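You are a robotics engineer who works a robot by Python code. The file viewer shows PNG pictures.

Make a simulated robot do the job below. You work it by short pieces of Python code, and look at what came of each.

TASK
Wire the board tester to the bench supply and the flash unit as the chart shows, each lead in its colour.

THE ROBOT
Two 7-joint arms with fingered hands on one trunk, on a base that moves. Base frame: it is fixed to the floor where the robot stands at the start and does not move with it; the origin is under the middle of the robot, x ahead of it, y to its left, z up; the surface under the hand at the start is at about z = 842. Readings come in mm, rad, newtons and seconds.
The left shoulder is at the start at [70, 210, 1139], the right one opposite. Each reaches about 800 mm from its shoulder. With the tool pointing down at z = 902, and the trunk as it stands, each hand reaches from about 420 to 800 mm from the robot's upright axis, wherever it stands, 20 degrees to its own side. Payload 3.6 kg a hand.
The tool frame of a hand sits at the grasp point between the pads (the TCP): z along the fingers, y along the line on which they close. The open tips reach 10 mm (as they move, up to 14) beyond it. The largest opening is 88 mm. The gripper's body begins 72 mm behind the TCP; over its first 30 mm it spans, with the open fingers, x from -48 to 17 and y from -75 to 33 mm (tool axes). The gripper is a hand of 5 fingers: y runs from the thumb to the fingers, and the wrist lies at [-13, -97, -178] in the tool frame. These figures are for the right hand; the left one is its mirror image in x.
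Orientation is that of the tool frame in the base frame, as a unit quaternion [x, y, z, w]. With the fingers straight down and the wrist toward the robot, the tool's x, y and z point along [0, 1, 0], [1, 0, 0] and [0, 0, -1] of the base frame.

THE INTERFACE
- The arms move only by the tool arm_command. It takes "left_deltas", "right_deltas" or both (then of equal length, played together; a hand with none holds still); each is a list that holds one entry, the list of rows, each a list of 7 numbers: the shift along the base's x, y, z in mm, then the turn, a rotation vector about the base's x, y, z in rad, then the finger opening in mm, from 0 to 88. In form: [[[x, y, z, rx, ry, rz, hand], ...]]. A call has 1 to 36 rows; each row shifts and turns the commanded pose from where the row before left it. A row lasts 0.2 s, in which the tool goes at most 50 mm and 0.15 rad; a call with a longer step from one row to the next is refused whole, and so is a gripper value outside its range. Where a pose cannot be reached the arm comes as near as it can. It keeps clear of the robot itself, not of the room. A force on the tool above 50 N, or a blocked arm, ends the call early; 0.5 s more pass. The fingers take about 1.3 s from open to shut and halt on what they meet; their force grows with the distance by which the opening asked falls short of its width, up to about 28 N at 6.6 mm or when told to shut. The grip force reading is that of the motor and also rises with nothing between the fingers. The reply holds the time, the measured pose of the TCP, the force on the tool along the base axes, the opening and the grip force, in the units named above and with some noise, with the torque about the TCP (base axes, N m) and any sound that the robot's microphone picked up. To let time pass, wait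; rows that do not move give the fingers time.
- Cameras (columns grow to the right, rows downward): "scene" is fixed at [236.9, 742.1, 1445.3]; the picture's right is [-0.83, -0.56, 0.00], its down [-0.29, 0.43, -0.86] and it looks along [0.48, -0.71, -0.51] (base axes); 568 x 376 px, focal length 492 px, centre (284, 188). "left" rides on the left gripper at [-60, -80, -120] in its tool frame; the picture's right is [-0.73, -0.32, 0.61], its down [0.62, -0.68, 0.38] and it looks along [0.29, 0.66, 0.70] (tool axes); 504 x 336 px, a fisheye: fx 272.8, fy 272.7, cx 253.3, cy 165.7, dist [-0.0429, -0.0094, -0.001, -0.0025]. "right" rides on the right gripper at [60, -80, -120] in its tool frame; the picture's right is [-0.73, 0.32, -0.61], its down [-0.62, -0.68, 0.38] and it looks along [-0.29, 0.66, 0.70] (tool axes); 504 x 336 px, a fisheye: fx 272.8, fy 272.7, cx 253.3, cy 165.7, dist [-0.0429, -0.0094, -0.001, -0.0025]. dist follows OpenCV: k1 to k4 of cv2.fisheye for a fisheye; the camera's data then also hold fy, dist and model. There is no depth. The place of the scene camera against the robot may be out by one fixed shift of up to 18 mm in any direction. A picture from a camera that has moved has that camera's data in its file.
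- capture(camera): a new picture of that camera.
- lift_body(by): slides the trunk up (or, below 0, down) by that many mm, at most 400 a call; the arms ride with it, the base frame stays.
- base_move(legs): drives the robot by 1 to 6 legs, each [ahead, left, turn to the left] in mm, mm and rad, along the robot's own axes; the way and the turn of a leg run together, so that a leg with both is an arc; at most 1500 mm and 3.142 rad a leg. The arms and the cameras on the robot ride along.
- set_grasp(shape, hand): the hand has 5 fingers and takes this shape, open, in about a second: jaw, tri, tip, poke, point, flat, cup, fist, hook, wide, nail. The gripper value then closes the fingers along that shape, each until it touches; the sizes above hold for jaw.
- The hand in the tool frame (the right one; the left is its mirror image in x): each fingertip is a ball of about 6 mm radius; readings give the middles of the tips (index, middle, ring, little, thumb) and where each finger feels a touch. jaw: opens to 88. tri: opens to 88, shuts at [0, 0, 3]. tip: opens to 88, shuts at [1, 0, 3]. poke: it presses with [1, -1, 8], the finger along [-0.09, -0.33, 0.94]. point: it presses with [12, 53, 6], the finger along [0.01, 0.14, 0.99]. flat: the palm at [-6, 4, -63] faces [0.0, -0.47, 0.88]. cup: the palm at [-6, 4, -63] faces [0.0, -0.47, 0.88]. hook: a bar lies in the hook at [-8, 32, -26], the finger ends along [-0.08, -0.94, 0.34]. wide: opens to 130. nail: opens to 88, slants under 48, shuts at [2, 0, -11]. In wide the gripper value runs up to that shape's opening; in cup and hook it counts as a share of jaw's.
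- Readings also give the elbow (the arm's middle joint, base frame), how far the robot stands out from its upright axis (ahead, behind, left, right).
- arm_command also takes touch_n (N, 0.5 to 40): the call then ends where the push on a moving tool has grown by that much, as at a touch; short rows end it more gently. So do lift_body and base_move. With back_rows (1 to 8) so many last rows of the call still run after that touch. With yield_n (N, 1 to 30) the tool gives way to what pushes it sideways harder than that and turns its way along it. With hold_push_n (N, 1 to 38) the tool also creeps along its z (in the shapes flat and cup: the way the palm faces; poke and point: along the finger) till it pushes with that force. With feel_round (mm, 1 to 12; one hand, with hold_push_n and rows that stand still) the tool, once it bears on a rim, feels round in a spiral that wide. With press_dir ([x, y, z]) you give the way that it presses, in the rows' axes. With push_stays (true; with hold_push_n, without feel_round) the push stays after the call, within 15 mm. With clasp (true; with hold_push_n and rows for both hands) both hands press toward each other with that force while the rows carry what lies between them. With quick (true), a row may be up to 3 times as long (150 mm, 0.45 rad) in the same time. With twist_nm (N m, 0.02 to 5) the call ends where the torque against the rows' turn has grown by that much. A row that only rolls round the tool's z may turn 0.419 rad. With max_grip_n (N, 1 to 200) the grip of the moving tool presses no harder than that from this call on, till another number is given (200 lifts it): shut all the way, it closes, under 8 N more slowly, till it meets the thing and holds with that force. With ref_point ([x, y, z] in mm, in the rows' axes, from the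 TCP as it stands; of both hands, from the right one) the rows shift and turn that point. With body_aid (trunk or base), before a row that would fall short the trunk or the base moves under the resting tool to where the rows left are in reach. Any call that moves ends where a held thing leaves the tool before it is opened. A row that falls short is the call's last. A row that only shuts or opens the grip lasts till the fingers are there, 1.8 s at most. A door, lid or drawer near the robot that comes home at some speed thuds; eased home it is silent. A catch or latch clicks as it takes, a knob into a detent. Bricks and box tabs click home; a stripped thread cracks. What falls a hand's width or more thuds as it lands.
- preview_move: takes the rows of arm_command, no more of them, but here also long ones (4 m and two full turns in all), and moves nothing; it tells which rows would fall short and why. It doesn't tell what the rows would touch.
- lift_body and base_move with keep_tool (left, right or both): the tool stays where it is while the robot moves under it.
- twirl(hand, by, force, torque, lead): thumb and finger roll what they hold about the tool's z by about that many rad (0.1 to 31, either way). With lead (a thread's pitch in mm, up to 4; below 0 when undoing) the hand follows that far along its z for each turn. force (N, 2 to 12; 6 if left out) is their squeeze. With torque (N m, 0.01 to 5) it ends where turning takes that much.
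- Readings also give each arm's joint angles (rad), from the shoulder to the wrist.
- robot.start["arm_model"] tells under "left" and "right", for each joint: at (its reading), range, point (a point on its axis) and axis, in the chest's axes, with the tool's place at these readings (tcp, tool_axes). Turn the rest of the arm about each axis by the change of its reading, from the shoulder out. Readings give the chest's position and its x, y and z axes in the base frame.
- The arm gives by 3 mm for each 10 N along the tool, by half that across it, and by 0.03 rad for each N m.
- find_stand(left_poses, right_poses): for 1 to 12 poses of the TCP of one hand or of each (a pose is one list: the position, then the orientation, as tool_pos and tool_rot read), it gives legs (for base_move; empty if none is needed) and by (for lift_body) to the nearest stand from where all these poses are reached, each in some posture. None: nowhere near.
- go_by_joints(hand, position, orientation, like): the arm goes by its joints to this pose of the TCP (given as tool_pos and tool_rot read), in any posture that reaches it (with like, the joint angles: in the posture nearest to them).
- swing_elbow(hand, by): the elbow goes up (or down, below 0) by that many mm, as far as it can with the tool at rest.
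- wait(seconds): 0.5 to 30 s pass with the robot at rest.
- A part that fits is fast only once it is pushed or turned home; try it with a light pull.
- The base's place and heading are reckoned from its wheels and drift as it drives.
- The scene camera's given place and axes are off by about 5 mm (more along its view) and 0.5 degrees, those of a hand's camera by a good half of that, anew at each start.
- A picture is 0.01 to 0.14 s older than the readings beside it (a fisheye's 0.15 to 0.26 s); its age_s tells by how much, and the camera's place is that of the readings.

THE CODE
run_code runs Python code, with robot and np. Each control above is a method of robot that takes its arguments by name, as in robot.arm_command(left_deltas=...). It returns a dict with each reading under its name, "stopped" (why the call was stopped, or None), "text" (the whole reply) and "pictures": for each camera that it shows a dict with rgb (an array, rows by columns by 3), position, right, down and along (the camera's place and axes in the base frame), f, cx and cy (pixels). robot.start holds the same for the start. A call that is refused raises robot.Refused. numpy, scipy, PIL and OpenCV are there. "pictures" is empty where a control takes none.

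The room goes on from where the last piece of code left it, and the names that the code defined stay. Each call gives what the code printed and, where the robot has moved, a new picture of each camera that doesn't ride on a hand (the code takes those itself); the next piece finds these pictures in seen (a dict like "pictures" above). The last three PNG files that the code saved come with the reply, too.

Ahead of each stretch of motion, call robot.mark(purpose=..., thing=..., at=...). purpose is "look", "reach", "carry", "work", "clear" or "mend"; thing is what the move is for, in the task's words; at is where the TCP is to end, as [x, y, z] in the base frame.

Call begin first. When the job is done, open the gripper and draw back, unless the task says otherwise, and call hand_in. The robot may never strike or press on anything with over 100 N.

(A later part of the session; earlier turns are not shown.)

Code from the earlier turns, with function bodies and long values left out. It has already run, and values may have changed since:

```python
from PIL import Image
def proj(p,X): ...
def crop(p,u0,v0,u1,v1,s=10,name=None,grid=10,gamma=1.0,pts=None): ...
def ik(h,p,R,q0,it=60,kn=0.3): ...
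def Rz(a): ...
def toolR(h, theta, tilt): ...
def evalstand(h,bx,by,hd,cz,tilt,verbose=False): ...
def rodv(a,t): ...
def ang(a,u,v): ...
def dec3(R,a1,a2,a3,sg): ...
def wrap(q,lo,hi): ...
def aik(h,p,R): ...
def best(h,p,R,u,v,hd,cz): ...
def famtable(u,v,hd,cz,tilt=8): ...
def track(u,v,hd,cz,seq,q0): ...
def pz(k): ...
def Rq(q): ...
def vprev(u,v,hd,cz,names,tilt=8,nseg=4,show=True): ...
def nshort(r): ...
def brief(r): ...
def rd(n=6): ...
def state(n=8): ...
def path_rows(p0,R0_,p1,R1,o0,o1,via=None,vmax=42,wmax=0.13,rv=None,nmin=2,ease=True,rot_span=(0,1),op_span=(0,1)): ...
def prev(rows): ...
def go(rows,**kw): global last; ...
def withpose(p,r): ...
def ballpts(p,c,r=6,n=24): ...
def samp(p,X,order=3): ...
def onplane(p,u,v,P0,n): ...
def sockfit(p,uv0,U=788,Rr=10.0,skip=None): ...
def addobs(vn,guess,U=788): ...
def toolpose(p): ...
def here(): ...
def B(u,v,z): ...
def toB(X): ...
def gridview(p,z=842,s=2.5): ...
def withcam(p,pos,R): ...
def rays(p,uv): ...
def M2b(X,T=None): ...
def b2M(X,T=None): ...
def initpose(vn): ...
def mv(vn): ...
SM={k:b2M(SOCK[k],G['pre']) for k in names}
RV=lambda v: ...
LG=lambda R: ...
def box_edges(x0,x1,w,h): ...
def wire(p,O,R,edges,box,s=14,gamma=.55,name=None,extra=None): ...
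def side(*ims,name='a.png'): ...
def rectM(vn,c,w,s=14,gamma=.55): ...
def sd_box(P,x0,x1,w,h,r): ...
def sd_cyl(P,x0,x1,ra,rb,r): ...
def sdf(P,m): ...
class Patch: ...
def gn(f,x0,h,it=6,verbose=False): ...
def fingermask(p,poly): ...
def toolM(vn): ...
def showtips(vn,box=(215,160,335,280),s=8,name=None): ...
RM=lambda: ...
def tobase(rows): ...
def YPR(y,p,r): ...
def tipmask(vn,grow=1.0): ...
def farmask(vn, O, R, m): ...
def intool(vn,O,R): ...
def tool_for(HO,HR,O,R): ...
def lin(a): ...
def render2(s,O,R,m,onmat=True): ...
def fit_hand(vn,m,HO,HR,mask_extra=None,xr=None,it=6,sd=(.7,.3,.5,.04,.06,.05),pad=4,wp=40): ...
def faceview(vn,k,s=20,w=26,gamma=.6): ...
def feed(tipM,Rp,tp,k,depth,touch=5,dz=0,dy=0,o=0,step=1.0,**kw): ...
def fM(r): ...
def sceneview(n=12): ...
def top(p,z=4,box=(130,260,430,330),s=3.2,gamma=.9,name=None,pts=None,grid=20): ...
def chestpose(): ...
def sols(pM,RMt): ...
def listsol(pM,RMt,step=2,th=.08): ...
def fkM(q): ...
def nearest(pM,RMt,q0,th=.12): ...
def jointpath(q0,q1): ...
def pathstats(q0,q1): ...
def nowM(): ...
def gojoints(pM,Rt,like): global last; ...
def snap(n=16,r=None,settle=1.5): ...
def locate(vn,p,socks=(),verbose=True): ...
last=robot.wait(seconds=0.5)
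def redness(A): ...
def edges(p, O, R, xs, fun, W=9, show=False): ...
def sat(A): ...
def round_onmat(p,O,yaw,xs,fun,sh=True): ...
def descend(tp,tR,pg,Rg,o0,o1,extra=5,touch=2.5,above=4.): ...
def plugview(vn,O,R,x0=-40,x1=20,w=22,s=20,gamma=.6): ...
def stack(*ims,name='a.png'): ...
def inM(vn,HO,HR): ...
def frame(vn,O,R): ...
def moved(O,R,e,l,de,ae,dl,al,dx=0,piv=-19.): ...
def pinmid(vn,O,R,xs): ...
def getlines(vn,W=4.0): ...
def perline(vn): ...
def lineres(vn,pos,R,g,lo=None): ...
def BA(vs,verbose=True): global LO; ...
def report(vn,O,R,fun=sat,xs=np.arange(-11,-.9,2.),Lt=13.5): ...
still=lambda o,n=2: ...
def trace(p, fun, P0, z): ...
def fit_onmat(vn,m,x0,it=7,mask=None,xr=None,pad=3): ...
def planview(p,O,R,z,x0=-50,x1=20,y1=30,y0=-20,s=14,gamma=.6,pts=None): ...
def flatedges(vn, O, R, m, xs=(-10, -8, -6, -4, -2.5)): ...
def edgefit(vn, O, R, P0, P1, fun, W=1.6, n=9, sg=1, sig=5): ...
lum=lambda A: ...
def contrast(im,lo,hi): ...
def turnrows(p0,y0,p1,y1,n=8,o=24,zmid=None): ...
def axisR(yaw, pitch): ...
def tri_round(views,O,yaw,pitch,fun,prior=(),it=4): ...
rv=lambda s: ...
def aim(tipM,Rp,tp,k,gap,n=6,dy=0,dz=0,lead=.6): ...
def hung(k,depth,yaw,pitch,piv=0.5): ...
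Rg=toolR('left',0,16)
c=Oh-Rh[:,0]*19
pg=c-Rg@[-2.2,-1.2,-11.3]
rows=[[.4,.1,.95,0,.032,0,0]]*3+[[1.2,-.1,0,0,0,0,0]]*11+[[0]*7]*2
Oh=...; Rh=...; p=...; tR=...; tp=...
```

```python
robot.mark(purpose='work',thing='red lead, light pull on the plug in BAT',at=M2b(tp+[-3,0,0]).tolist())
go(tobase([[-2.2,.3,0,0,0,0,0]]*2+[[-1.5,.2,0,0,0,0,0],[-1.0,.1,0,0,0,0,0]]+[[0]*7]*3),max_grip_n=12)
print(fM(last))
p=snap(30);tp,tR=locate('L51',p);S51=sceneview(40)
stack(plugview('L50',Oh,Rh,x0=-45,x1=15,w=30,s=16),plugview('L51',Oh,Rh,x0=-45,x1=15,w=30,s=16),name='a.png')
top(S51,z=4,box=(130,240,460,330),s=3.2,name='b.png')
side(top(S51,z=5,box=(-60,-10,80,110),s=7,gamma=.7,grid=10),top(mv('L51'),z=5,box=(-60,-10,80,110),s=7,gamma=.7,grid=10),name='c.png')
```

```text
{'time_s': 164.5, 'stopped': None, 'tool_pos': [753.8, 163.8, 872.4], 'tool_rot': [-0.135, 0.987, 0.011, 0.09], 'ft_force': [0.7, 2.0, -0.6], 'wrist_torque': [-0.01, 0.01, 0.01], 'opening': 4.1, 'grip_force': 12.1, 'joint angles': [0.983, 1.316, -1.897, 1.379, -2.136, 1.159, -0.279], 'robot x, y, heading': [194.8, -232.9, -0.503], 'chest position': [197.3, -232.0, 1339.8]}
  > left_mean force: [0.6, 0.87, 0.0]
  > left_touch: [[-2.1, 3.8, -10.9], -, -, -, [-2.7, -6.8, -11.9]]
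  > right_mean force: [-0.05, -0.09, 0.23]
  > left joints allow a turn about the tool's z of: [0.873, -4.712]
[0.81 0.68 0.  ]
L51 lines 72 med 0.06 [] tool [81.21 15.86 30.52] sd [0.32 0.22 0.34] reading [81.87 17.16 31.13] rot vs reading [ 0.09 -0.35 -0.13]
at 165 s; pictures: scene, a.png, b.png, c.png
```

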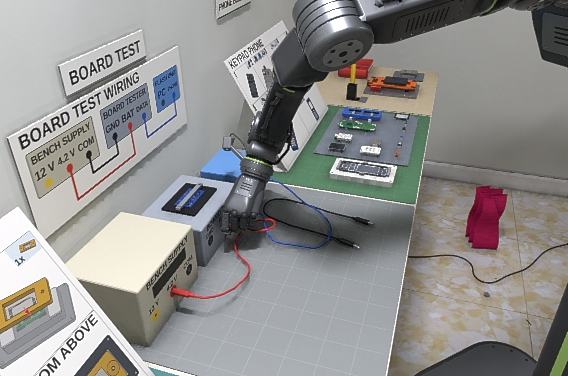

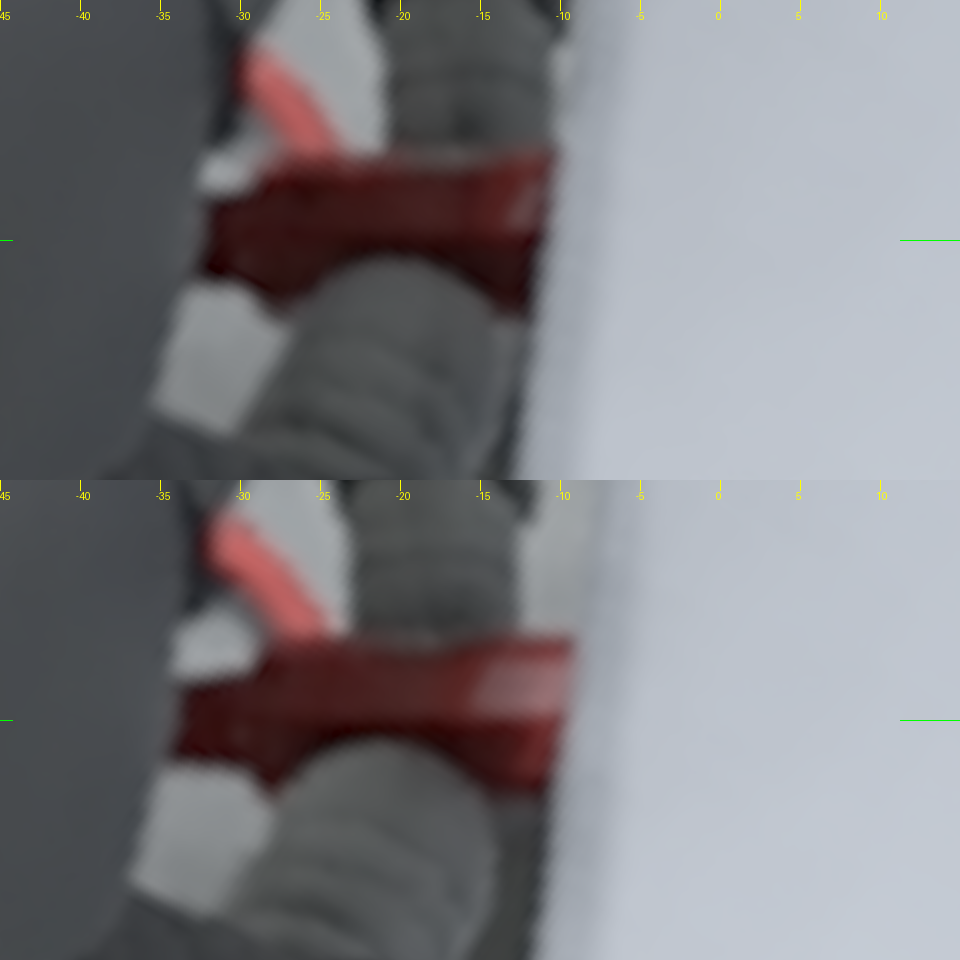

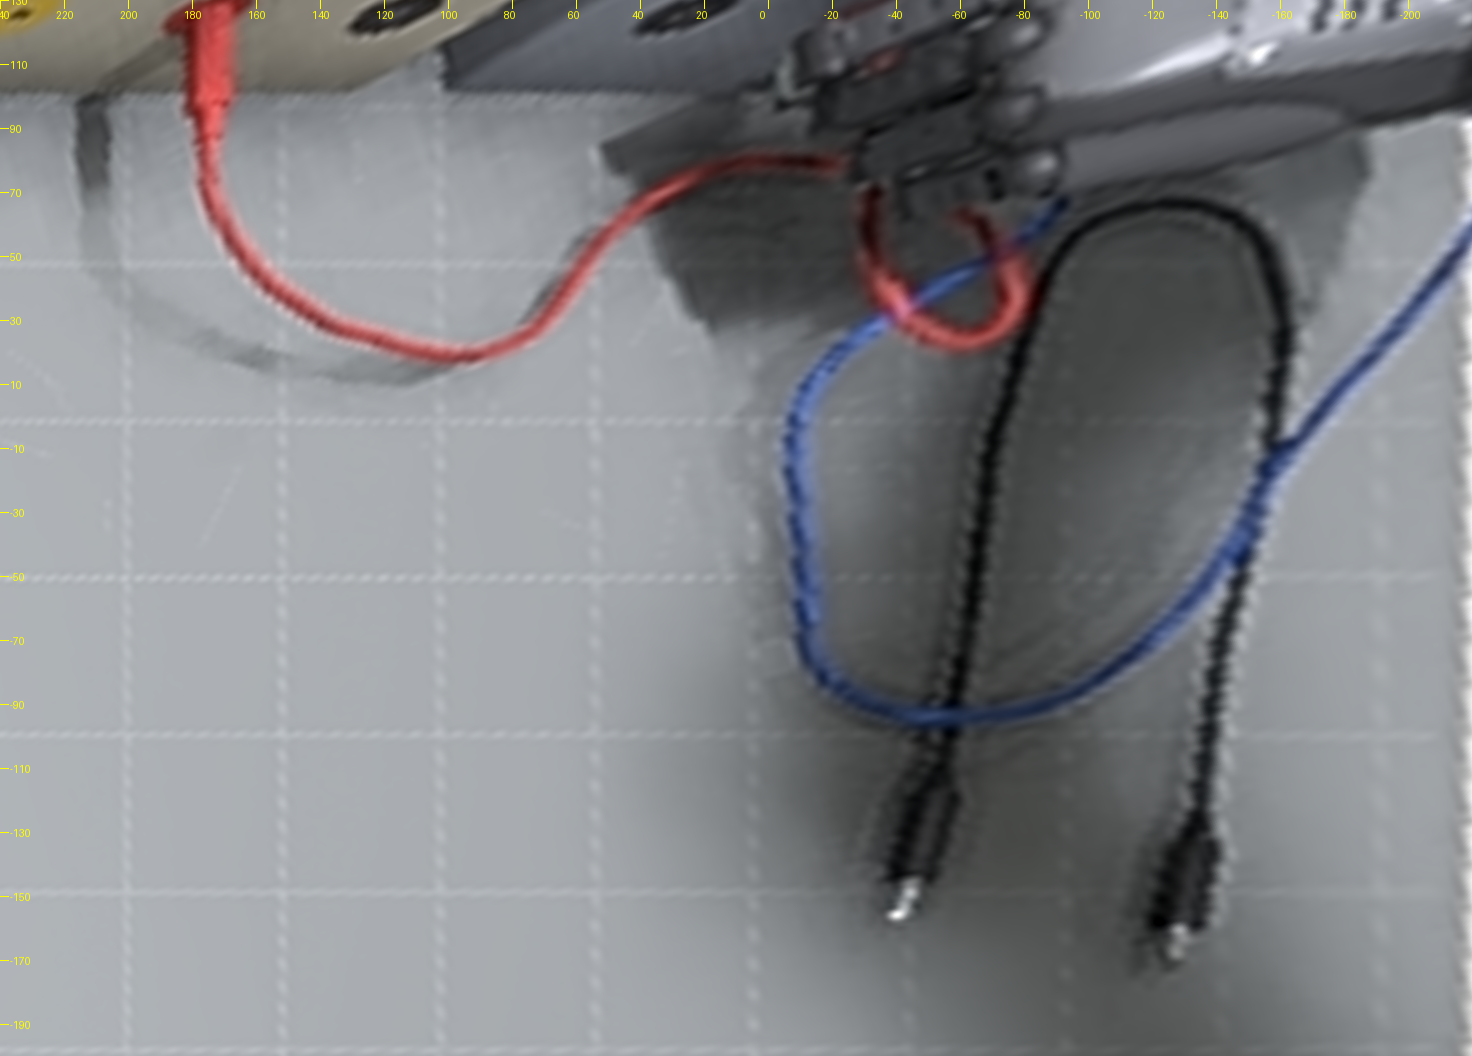

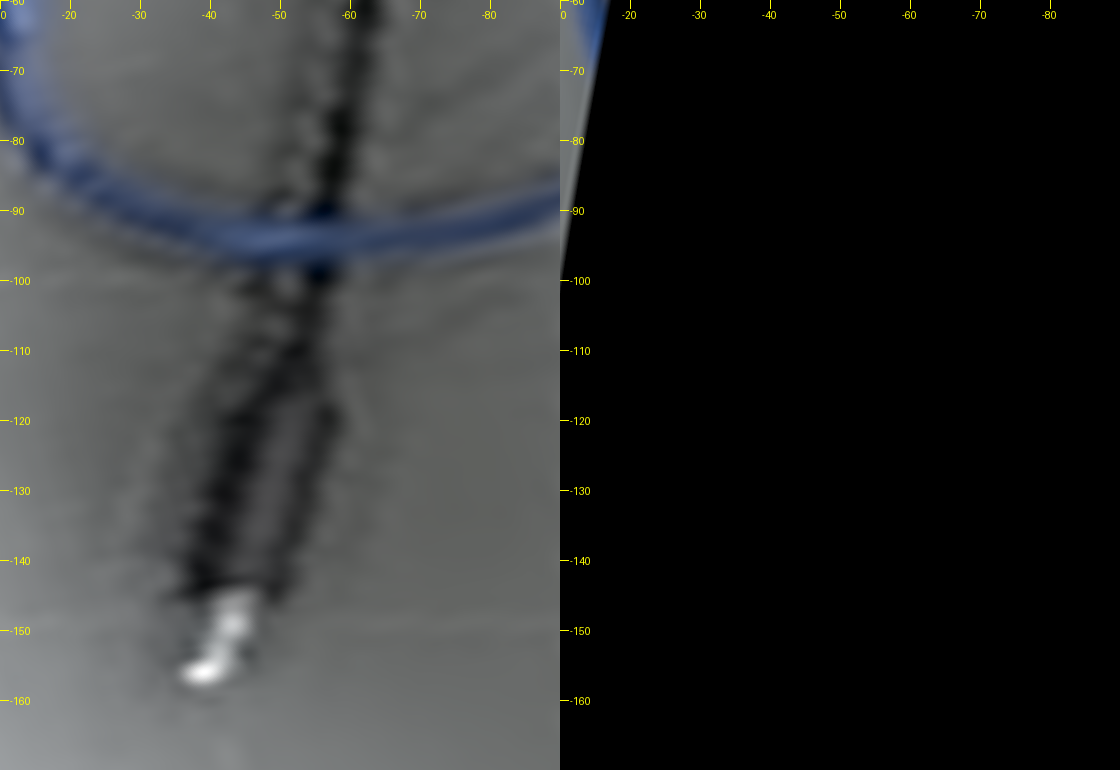

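```python
go(tobase([[-1.2,-.2,0,0,0,0,0],[-1.1,-.2,0,0,0,0,0]]+[[0]*7]*3))
print(fM(last))
p=snap(30);tp,tR=locate('L52',p)
stack(plugview('L50',Oh,Rh,x0=-45,x1=15,w=30,s=16),plugview('L52',Oh,Rh,x0=-45,x1=15,w=30,s=16),name='a.png')
PIN=np.array([-2.,-1.,-10.7]);TILT=12
def pickpose(O,yaw,tilt=TILT,back=19.5):
    Rg=toolR('left',np.degrees(yaw),tilt);c=O-Rz(yaw)[:,0]*back;c[2]=7.7
    return c-Rg@PIN,Rg
pg,Rg=pickpose(np.array([-144.5,-44,5.]),np.radians(165));print(pg);pg[2]=26
p0=tp+[2,0,0];y0=0.;t0=10.5
rv=lambda s: toolR('left',y0+(165-y0)*s,t0+(TILT-t0)*s)
rows=path_rows(p0,rv(0),pg,Rg,24,20,via=[p0+[-6,0,50],p0+[-45,-5,70],np.r_[pg[:2],95]],rv=rv,rot_span=(.1,.93),wmax=.147,vmax=30)
rows[:,6]=24;rows[18:,6]=20
print(len(rows),np.cumsum(rows[:,:3],0)[::3]+p0)
rows=np.vstack([rows,[[0,0,0,0,0,0,20]]*2])
ok=prev(tobase(rows[:36]));listsol(pg,Rg,step=3)
```

```text
{'time_s': 165.6, 'stopped': None, 'tool_pos': [754.0, 162.7, 871.1], 'tool_rot': [-0.135, 0.987, 0.011, 0.09], 'ft_force': [6.1, 2.1, 0.6], 'wrist_torque': [-0.03, 0.07, -0.02], 'opening': 4.3, 'grip_force': 11.5, 'joint angles': [0.981, 1.321, -1.897, 1.389, -2.14, 1.162, -0.272], 'robot x, y, heading': [194.8, -233.0, -0.503], 'chest position': [199.3, -232.0, 1340.3]}
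  > left_mean force: [5.52, 2.01, 0.42]
  > left_touch: [[-4.8, 4.1, -11.9], -, -, -, [-3.9, -6.6, -11.3]]
  > right_mean force: [-0.12, 0.04, 0.01]
  > left joints allow a turn about the tool's z of: [0.873, -4.712]
[5.86 0.46 0.42]
L52 lines 77 med 0.05 [] tool [80.17 15.54 30.02] sd [0.29 0.18 0.29] reading [81.76 16.05 29.83] rot vs reading [ 0.14 -0.13 -0.08]
[-126.18  -49.94   -3.18]
31 [[  81.54   15.52   34.35]
 [  75.89   14.79   51.46]
 [  59.66   11.18   68.85]
 [  34.      4.1    79.77]
 [   3.92   -5.13   84.47]
 [ -27.64  -15.41   84.32]
 [ -58.53  -25.88   79.88]
 [ -86.64  -35.7    71.21]
 [-109.34  -43.81   58.05]
 [-122.92  -48.74   41.16]
 [-126.18  -49.94   26.  ]]
preview: every row is in reach
0.08 [-0.72  0.75  0.44  1.6   1.62 -1.33 -1.52] [-302.  128.  317.]
0.27 [-0.82  0.92  0.33  1.6   1.8  -1.14 -1.55] [-272.  143.  356.]
0.24 [-0.91  1.1   0.22  1.6   2.02 -0.96 -1.62] [-238.  146.  393.]
0.16 [-0.99  1.28  0.11  1.6   2.28 -0.8  -1.76] [-201.  136.  427.]
0.13 [-1.02  1.46 -0.06  1.6   2.63 -0.68 -1.98] [-165.  115.  455.]
0.15 [-0.75  0.8   0.4   1.6  -1.46  1.27  1.62] [-293.  134.  330.]
0.30 [-0.85  0.98  0.29  1.6  -1.27  1.08  1.58] [-261.  145.  368.]
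0.21 [-0.94  1.16  0.18  1.6  -1.04  0.9   1.48] [-226.  144.  405.]
0.14 [-1.01  1.34  0.07  1.6  -0.75  0.75  1.32] [-189.  130.  437.]
0.24 [-0.91  1.52 -0.22  1.6  -0.38  0.65  1.07] [-153.  105.  462.]
at 166 s; pictures: scene, a.png
```

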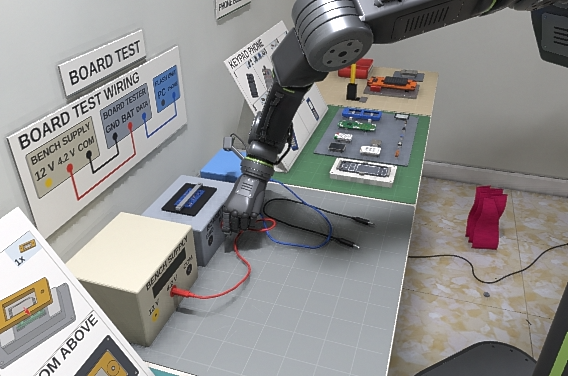

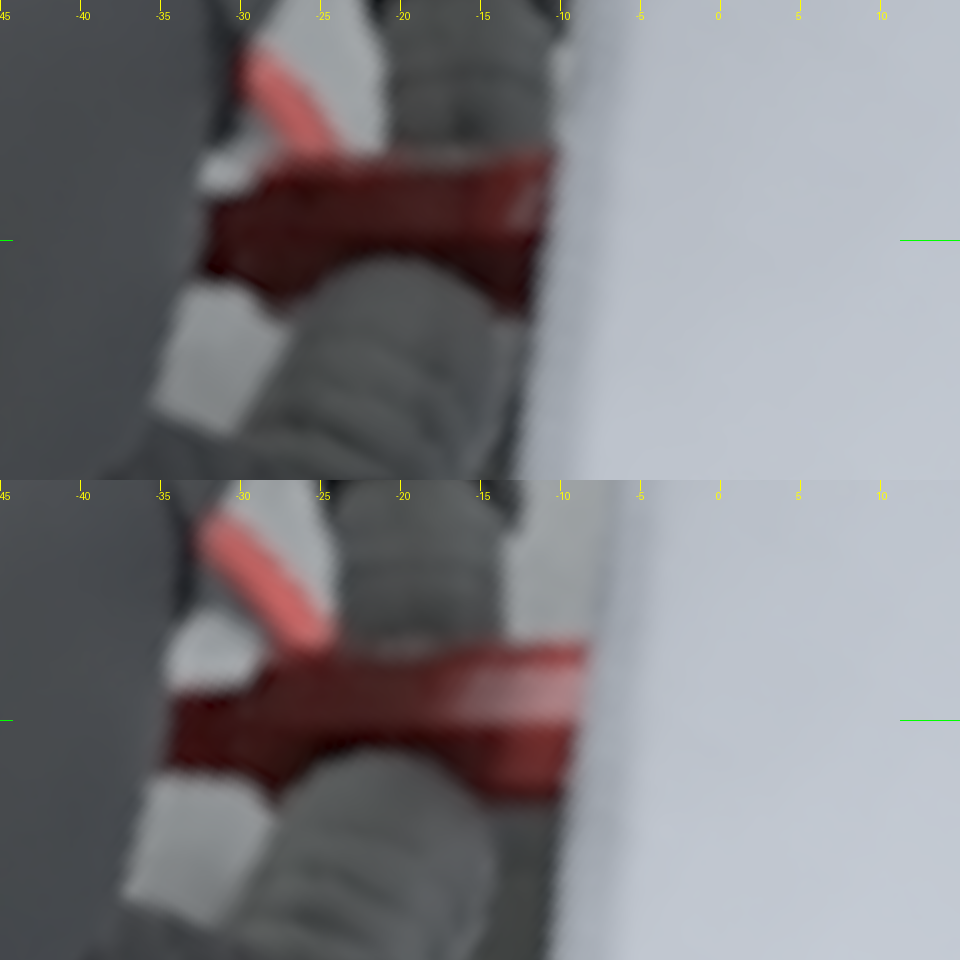

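```python
robot.mark(purpose='clear',thing='red lead, plug in BAT',at=M2b(tp+[-5,0,25]).tolist())
go(tobase([[1.4,.1,0,0,0,0,0],[1.2,0,0,0,0,0,0],[0,0,0,0,0,0,24]]))
print(fM(last))
if last['left_opening']>22:
    robot.mark(purpose='reach',thing='black lead, first plug',at=M2b(pg).tolist())
    go(tobase(rows))
    p=snap(40);tp,tR=locate('L53',p);S53=sceneview(30)
    Image.fromarray(np.clip(p['rgb'],0,255).astype(np.uint8)).resize((1260,840),Image.LANCZOS).save('b.png')
    plugview('L53',np.array([-144.5,-44,5.]),Rz(np.radians(165)),x0=-45,x1=20,w=34,s=18).save('a.png')
    crop(S53,160,150,390,310,6,'c.png',gamma=.8)
```

```text
{'time_s': 167.6, 'stopped': None, 'tool_pos': [754.1, 163.2, 871.2], 'tool_rot': [-0.135, 0.987, 0.011, 0.09], 'ft_force': [0.5, 1.0, 0.5], 'wrist_torque': [0.01, -0.01, -0.04], 'opening': 24.6, 'grip_force': 0.0, 'joint angles': [0.979, 1.316, -1.895, 1.381, -2.138, 1.159, -0.278], 'robot x, y, heading': [194.8, -233.0, -0.503], 'chest position': [198.2, -231.1, 1340.1]}
  > left joints allow a turn about the tool's z of: [0.873, -4.712]
[0.75 0.83 0.5 ]
{'time_s': 174.6, 'stopped': None, 'tool_pos': [570.3, 45.1, 866.7], 'tool_rot': [0.995, 0.003, -0.103, 0.002], 'ft_force': [0.4, 0.4, 1.0], 'wrist_torque': [0.02, -0.02, -0.03], 'opening': 19.6, 'grip_force': 0.0, 'joint angles': [1.133, 1.557, -2.337, 1.609, -0.227, 0.625, 0.944], 'robot x, y, heading': [194.8, -233.0, -0.503], 'chest position': [197.5, -232.2, 1340.6]}
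  > left_mean force: [-0.39, 0.07, -0.05]
  > right_mean force: [0.05, 0.16, -0.03]
  > left joints allow a turn about the tool's z of: [4.014, -0.698]
L53 lines 273 med 0.06 [] tool [-127.97  -48.75   26.77] sd [0.04 0.04 0.06] reading [-126.68  -48.21   25.43] rot vs reading [0.05 0.17 0.09]
at 175 s; pictures: scene, b.png, a.png, c.png
```

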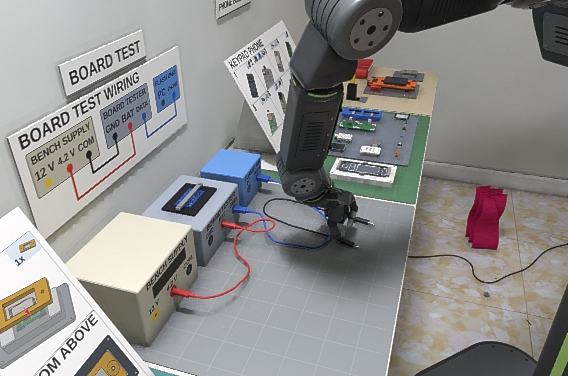

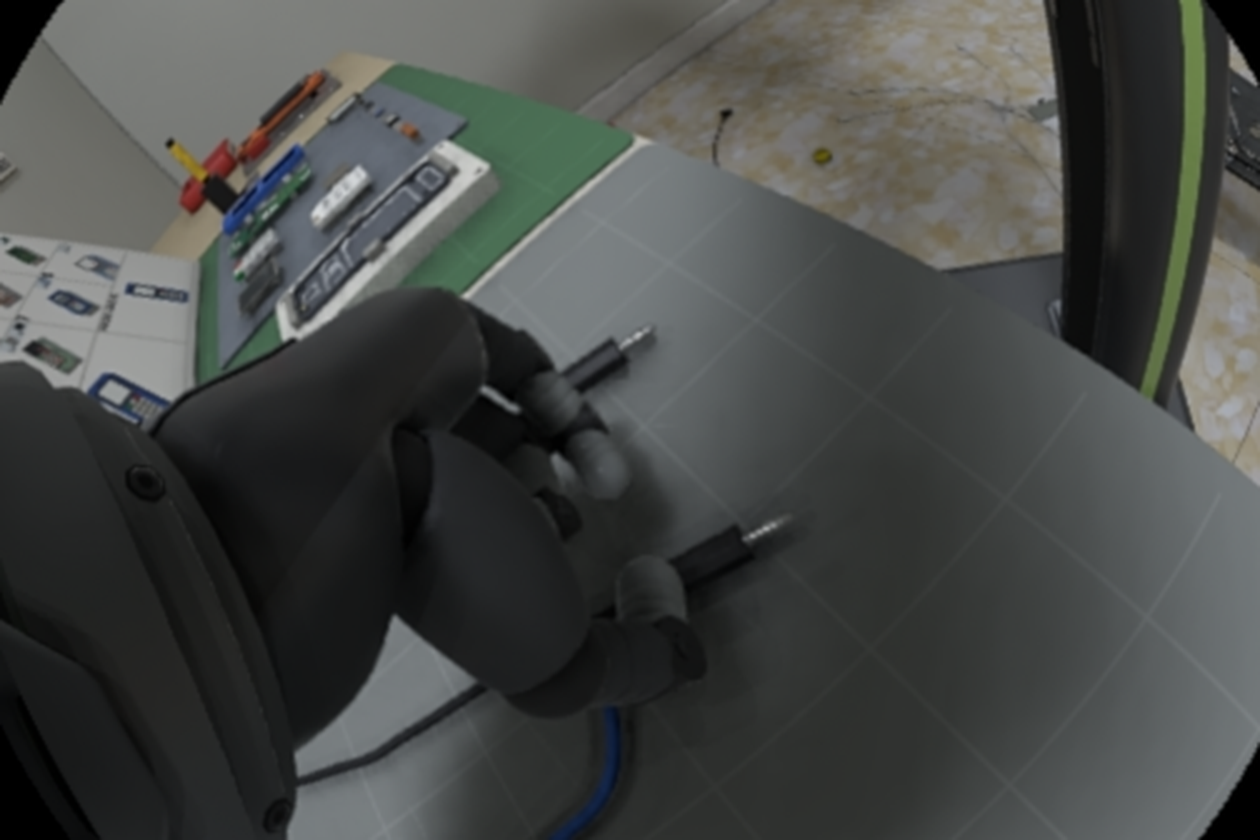

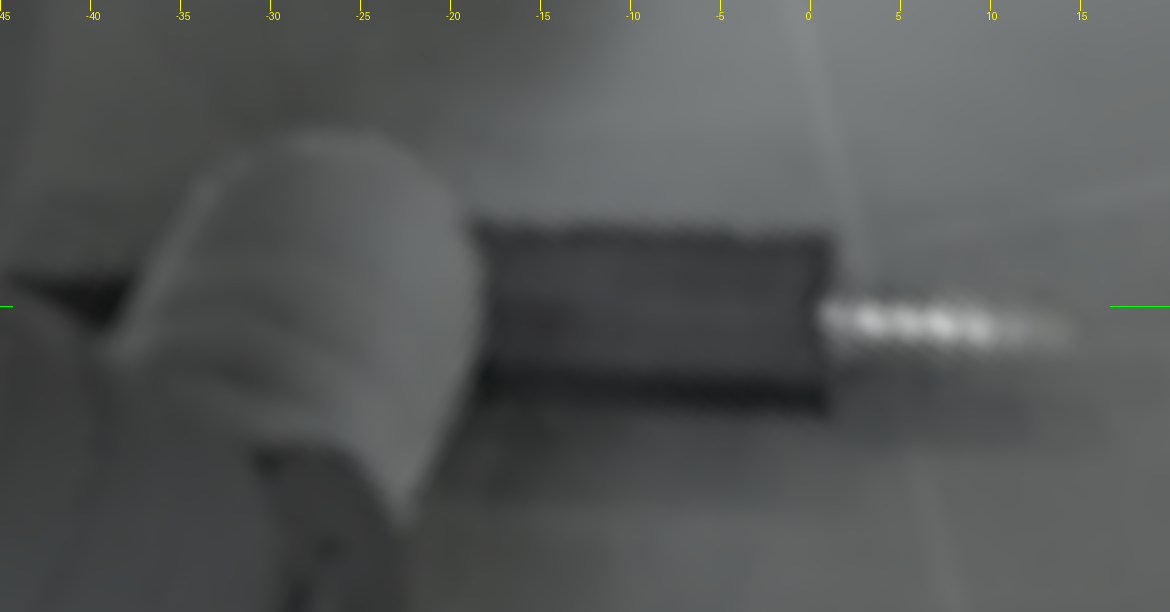

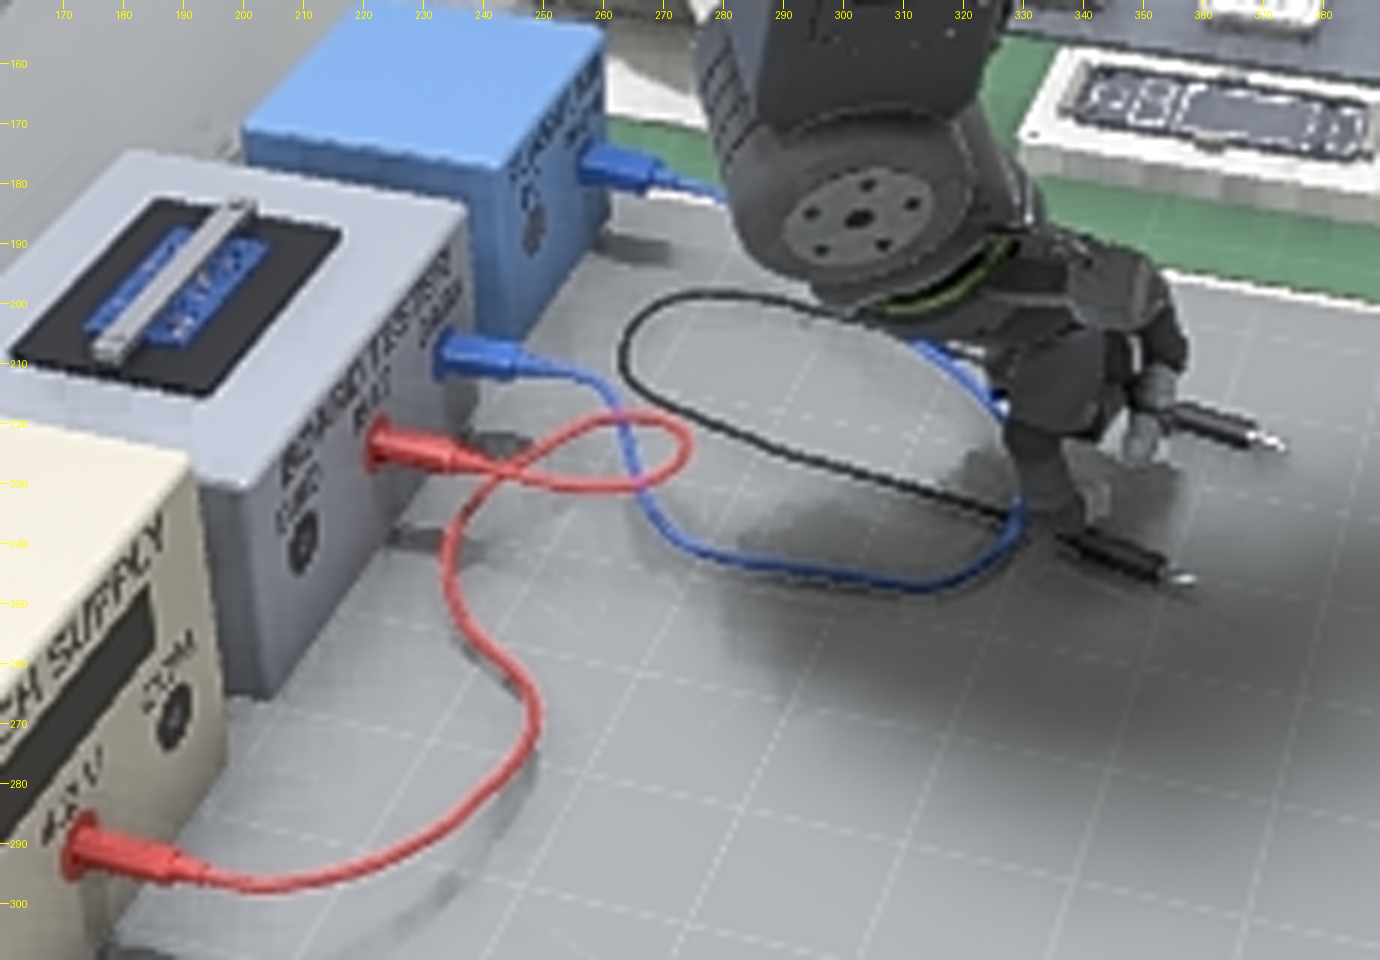

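```python
dark=lambda A:-np.log(A.mean(-1)+6)
Ok,yk=round_onmat(mv('L53'),np.array([-145.3,-42.6,5.]),np.radians(162),np.arange(-15,-1.9,1.5),dark)
pg,Rg=pickpose(Ok,yk);pg[2]=-4;print(pg)
tp,tR=toolM('L53')
robot.mark(purpose='reach',thing='black lead, first plug',at=M2b(pg).tolist())
descend(tp,tR,pg,Rg,20,20)
p=snap(30);tp,tR=locate('L54',p);Rk=Rz(yk)
plugview('L54',Ok,Rk,x0=-45,x1=20,w=34,s=18).save('a.png');report('L54',Ok,Rk,fun=dark)
print(intool('L54',Ok-Rk[:,0]*19.5,Rk)[0],np.array(p['tips'])[[0,4]])
```

```text
axis [-145.35  -42.42    5.  ] 162.1794380765532 width 10.00 scatter 0.07
[-127.35  -49.26   -4.  ]
{'time_s': 177.4, 'stopped': "stopped in row 10 (left hand): the force on the tool changed by as much as was asked; the commanded pose now lies on the row's line, as far along as the tool got", 'tool_pos': [570.3, 43.3, 837.4], 'tool_rot': [0.994, -0.018, -0.105, -0.003], 'ft_force': [1.6, 0.7, 0.0], 'wrist_torque': [0.0, 0.01, 0.02], 'opening': 20.8, 'grip_force': 0.0, 'joint angles': [0.916, 1.44, -2.199, 1.497, -0.105, 0.635, 0.817], 'robot x, y, heading': [194.8, -233.0, -0.503], 'chest position': [197.8, -232.3, 1340.9]}
  > left joints allow a turn about the tool's z of: [4.014, -0.524]
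  > stopped in row 10 (left hand): the force on the tool changed by as much as was asked; the commanded pose now lies on the row's line, as far along as the tool got
L54 lines 233 med 0.04 [] tool [-127.05  -49.76   -3.53] sd [0.03 0.03 0.05] reading [-127.16  -49.94   -3.87] rot vs reading [-0.07 -0.02 -0.05]
L54 body mid [ 0.35 -1.5  -1.5  -1.6  -0.9  -0.45] w [ 9.9 13.6 13.  13.4 11.4 11.3]
   pin ridge [0.8, 0.7, 0.7]
[-1.94 -1.39 -8.31] [[ -2.7  16.1 -11.7]
 [ -2.4 -17.3 -11.6]]
at 177 s; pictures: scene, a.png
```

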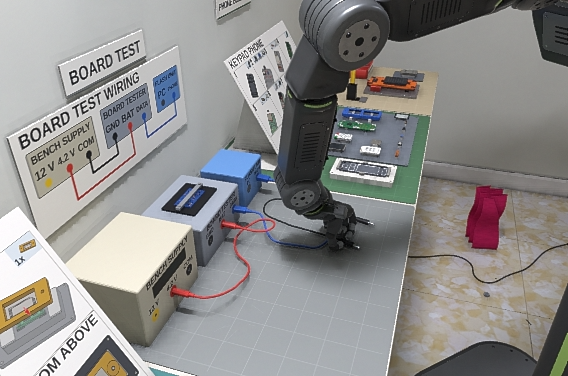

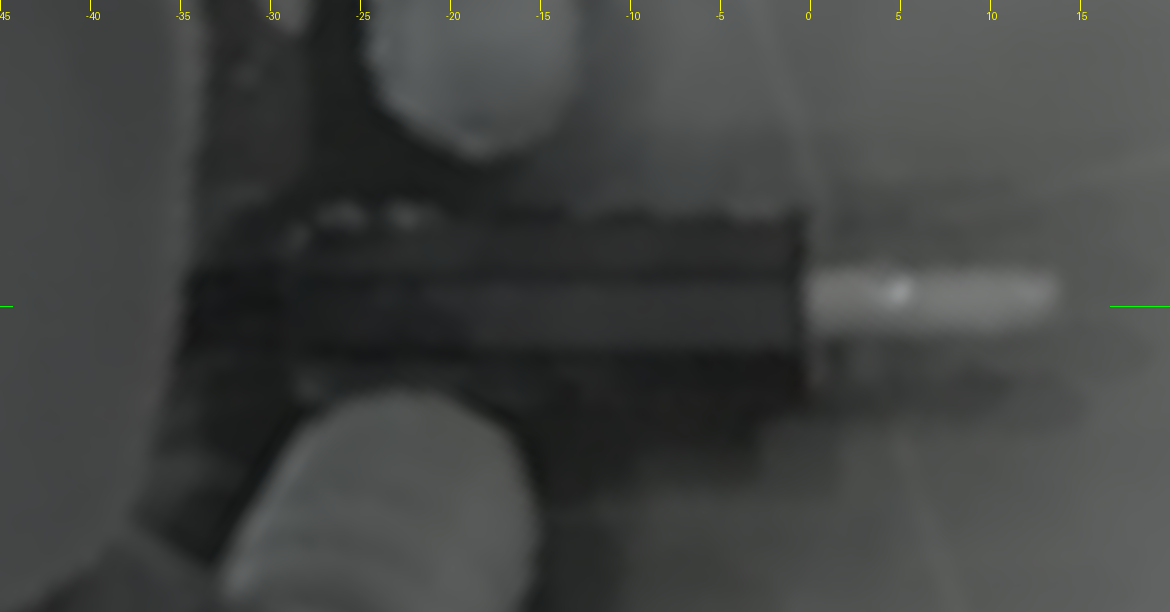

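```python
go([[0]*7]*2,hold_push_n=3,max_grip_n=6)
p=snap(40);tp,tR=locate('L55',p)
stack(plugview('L54',Ok,Rk,x0=-40,x1=20,w=24,s=20,gamma=.45),plugview('L55',Ok,Rk,x0=-40,x1=20,w=24,s=20,gamma=.45),name='a.png');report('L55',Ok,Rk,fun=dark)
print(intool('L55',Ok-Rk[:,0]*19.5,Rk)[0],np.array(p['tips'])[[0,4]])
```

```text
{'time_s': 179.3, 'stopped': None, 'tool_pos': [570.1, 45.1, 836.7], 'tool_rot': [0.994, -0.018, -0.105, -0.003], 'ft_force': [0.6, 0.4, 2.9], 'wrist_torque': [0.01, 0.01, 0.0], 'opening': 7.3, 'grip_force': 6.5, 'joint angles': [0.909, 1.436, -2.197, 1.492, -0.094, 0.639, 0.808], 'robot x, y, heading': [194.8, -233.0, -0.503], 'chest position': [197.6, -232.7, 1340.9]}
  > left_mean force: [1.14, -0.25, 3.17]
  > left_touch: [[-1.7, 5.6, -9.8], -, -, -, [-1.3, -8.1, -10.6]]
  > right_mean force: [0.33, 0.02, 0.12]
  > left joints allow a turn about the tool's z of: [4.014, -0.524]
L55 lines 234 med 0.04 [] tool [-127.53  -49.65   -4.55] sd [0.02 0.03 0.05] reading [-126.87  -48.15   -4.57] rot vs reading [-0.1  -0.04 -0.05]
L55 body mid [-2.05  2.    2.05  1.85  1.95 -2.05] w [ 6.7  4.   4.1  3.7  4.3 11.5]
   pin ridge [-0.7, -1.0, -1.1]
[-1.67 -1.43 -9.41] [[ -3.7   7.  -11.5]
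 [ -2.3 -11.7 -13.2]]
at 179 s; pictures: scene, a.png
```

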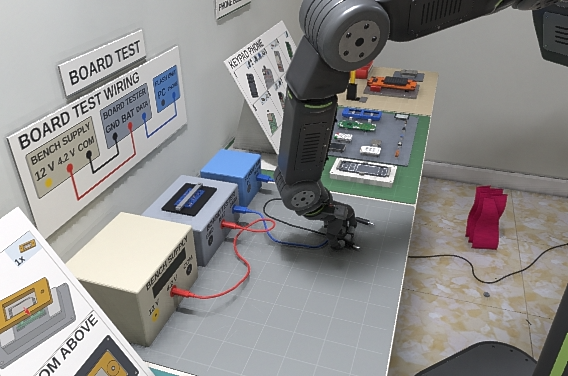

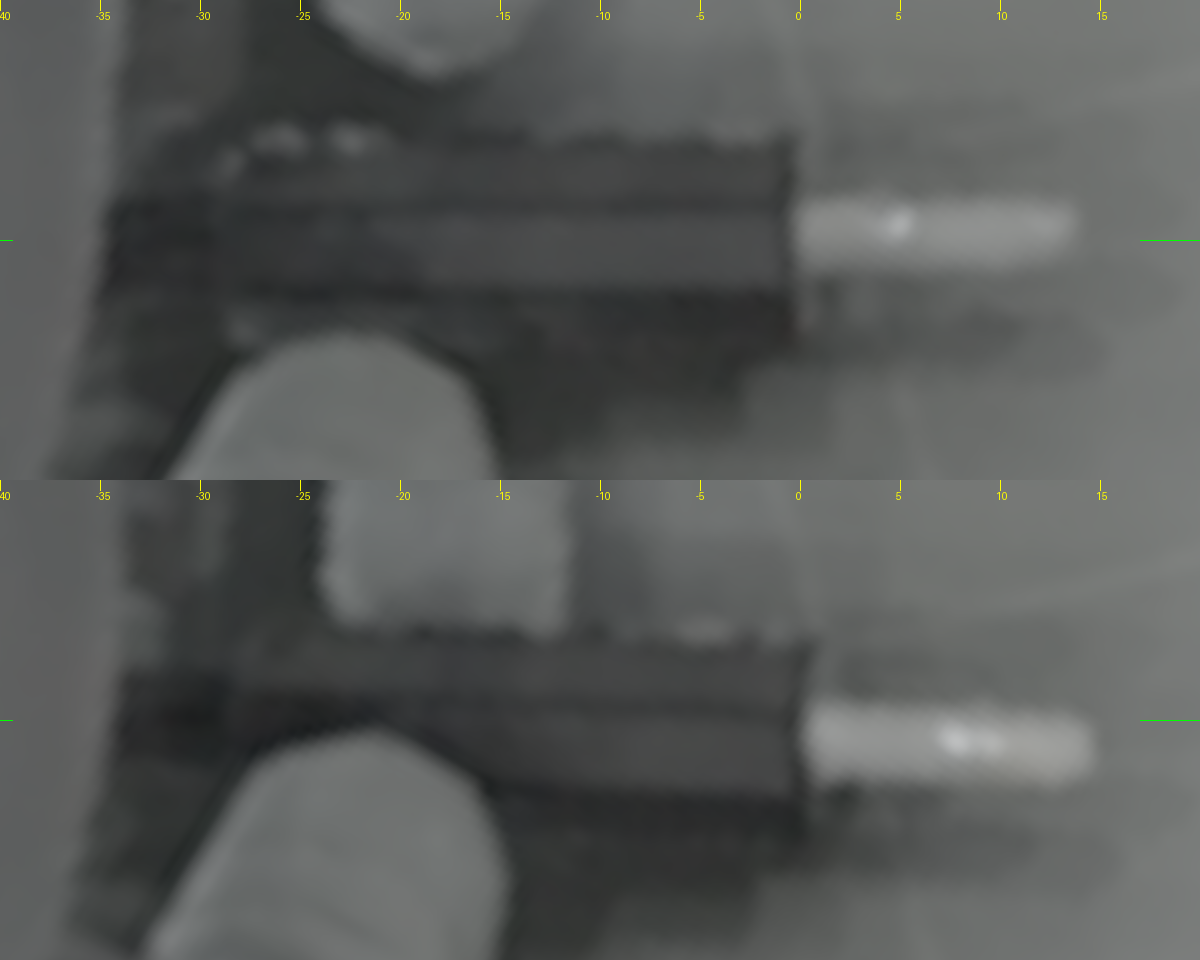

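```python
R55=Rz(yk-.043);O55=Ok+Rk@[.7,-1.35,0];HO,HR=intool('L55',O55,R55);HO=HO+[0,0,1.5];print(HO,HR[:,0])
tp,tR=toolM('L55');y0=np.degrees(np.arctan2(-tR[1,0],-tR[0,0]))%360;yh=y0-np.degrees(yk-.043)
R1=toolR('left',yh,TILT);print('plug axis at the end',R1@HR[:,0])
p1=SM['GND']-[10+13.7,0,0]-R1@HO;print(p1,y0,yh)
rv=lambda s: toolR('left',y0+(yh-y0)*s,TILT)
rows=path_rows(tp,rv(0),p1,R1,0,0,via=[tp+[0,0,38],[-165,10,10],[-120,100,30],[-20,p1[1]+3,p1[2]+4]],rv=rv,rot_span=(.05,.88),wmax=.135,vmax=18)
print(len(rows));print(np.c_[np.cumsum(rows[:,:3],0)+tp,y0+np.degrees(np.cumsum(rows[:,5]))][::2].round())
rows=np.vstack([rows,[[0]*7]*min(3,36-len(rows))]);ok=prev(tobase(rows))
```

```text
[-21.42  -2.85  -3.71] [-0.98 -0.05  0.21]
plug axis at the end [1. 0. 0.]
[57.4  71.69 33.65] 162.37920223497707 2.663482677486428
32
[[-128.  -49.   -0.  162.]
 [-130.  -44.   10.  161.]
 [-134.  -31.   15.  152.]
 [-135.  -14.   19.  140.]
 [-132.    5.   21.  127.]
 [-125.   24.   23.  113.]
 [-112.   41.   25.   99.]
 [ -94.   56.   27.   83.]
 [ -74.   65.   29.   68.]
 [ -52.   71.   31.   53.]
 [ -30.   74.   33.   38.]
 [ -10.   75.   34.   24.]
 [  10.   75.   34.   11.]
 [  27.   74.   34.    3.]
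 [  41.   73.   34.    3.]
 [  53.   72.   34.    3.]]
preview: every row is in reach
at 179 s; pictures: scene
```

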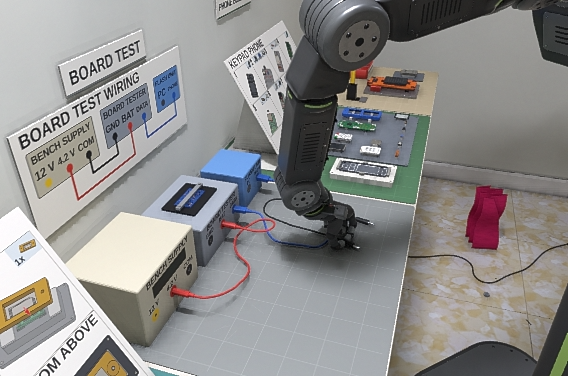

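```python
robot.mark(purpose='carry',thing='black lead, plug to GND',at=M2b(p1).tolist())
go(tobase(rows),max_grip_n=6.5)
p=snap(40);tp,tR=locate('L56',p);S56=sceneview(80)
O56,R56=inM('L56',HO,HR);print(O56,R56[:,0],'tip',O56+R56[:,0]*13.7);report('L56',O56,R56,fun=dark)
plugview('L56',O56,R56,x1=28,w=26,s=18).save('a.png');print(np.array(p['tips'])[[0,4]])
pts=np.array([proj(S56,O56+R56[:,0]*x) for x in (13.7,7,0)]+[proj(S56,SM['GND'])]);print(pts)
side(crop(S56,202,228,230,254,26,gamma=.9),crop(S56,202,228,230,254,26,gamma=.9,pts=pts),name='b.png')
crop(S56,160,150,390,310,6,'c.png',gamma=.8)
```

```text
{'time_s': 186.4, 'stopped': None, 'tool_pos': [716.5, 211.5, 873.1], 'tool_rot': [-0.156, 0.983, 0.016, 0.1], 'ft_force': [0.5, -0.2, 0.3], 'wrist_torque': [-0.01, -0.01, 0.02], 'opening': 5.1, 'grip_force': 6.7, 'joint angles': [1.084, 1.419, -2.112, 1.449, -2.155, 1.052, -0.194], 'robot x, y, heading': [194.8, -233.0, -0.503], 'chest position': [197.9, -232.2, 1340.9]}
  > left_mean force: [0.02, -0.02, -0.25]
  > left_touch: [[-3.4, 3.0, -10.5], -, -, -, [-3.6, -6.9, -10.7]]
  > right_mean force: [-0.08, 0.26, -0.26]
  > left joints allow a turn about the tool's z of: [0.698, -4.887]
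L56 lines 120 med 0.06 [] tool [58.19 71.61 33.2 ] sd [0.12 0.09 0.2 ] reading [58.66 73.09 31.83] rot vs reading [-0.01 -0.02 -0.  ]
[78.52 69.67 41.15] [ 1.   -0.   -0.01] tip [92.22 69.64 41.07]
L56 body mid [1.2  1.4  1.55 1.8  2.05 2.25] w [10.  10.2 10.1 10.2 10.1 10.1]
   pin ridge [3.1, 3.6, 4.0]
[[ -3.    6.5 -10.5]
 [ -3.3 -11.2 -12.1]]
[[214.76 241.24]
 [218.09 241.9 ]
 [221.58 242.59]
 [210.15 240.08]]
at 186 s; pictures: scene, a.png, b.png, c.png
```

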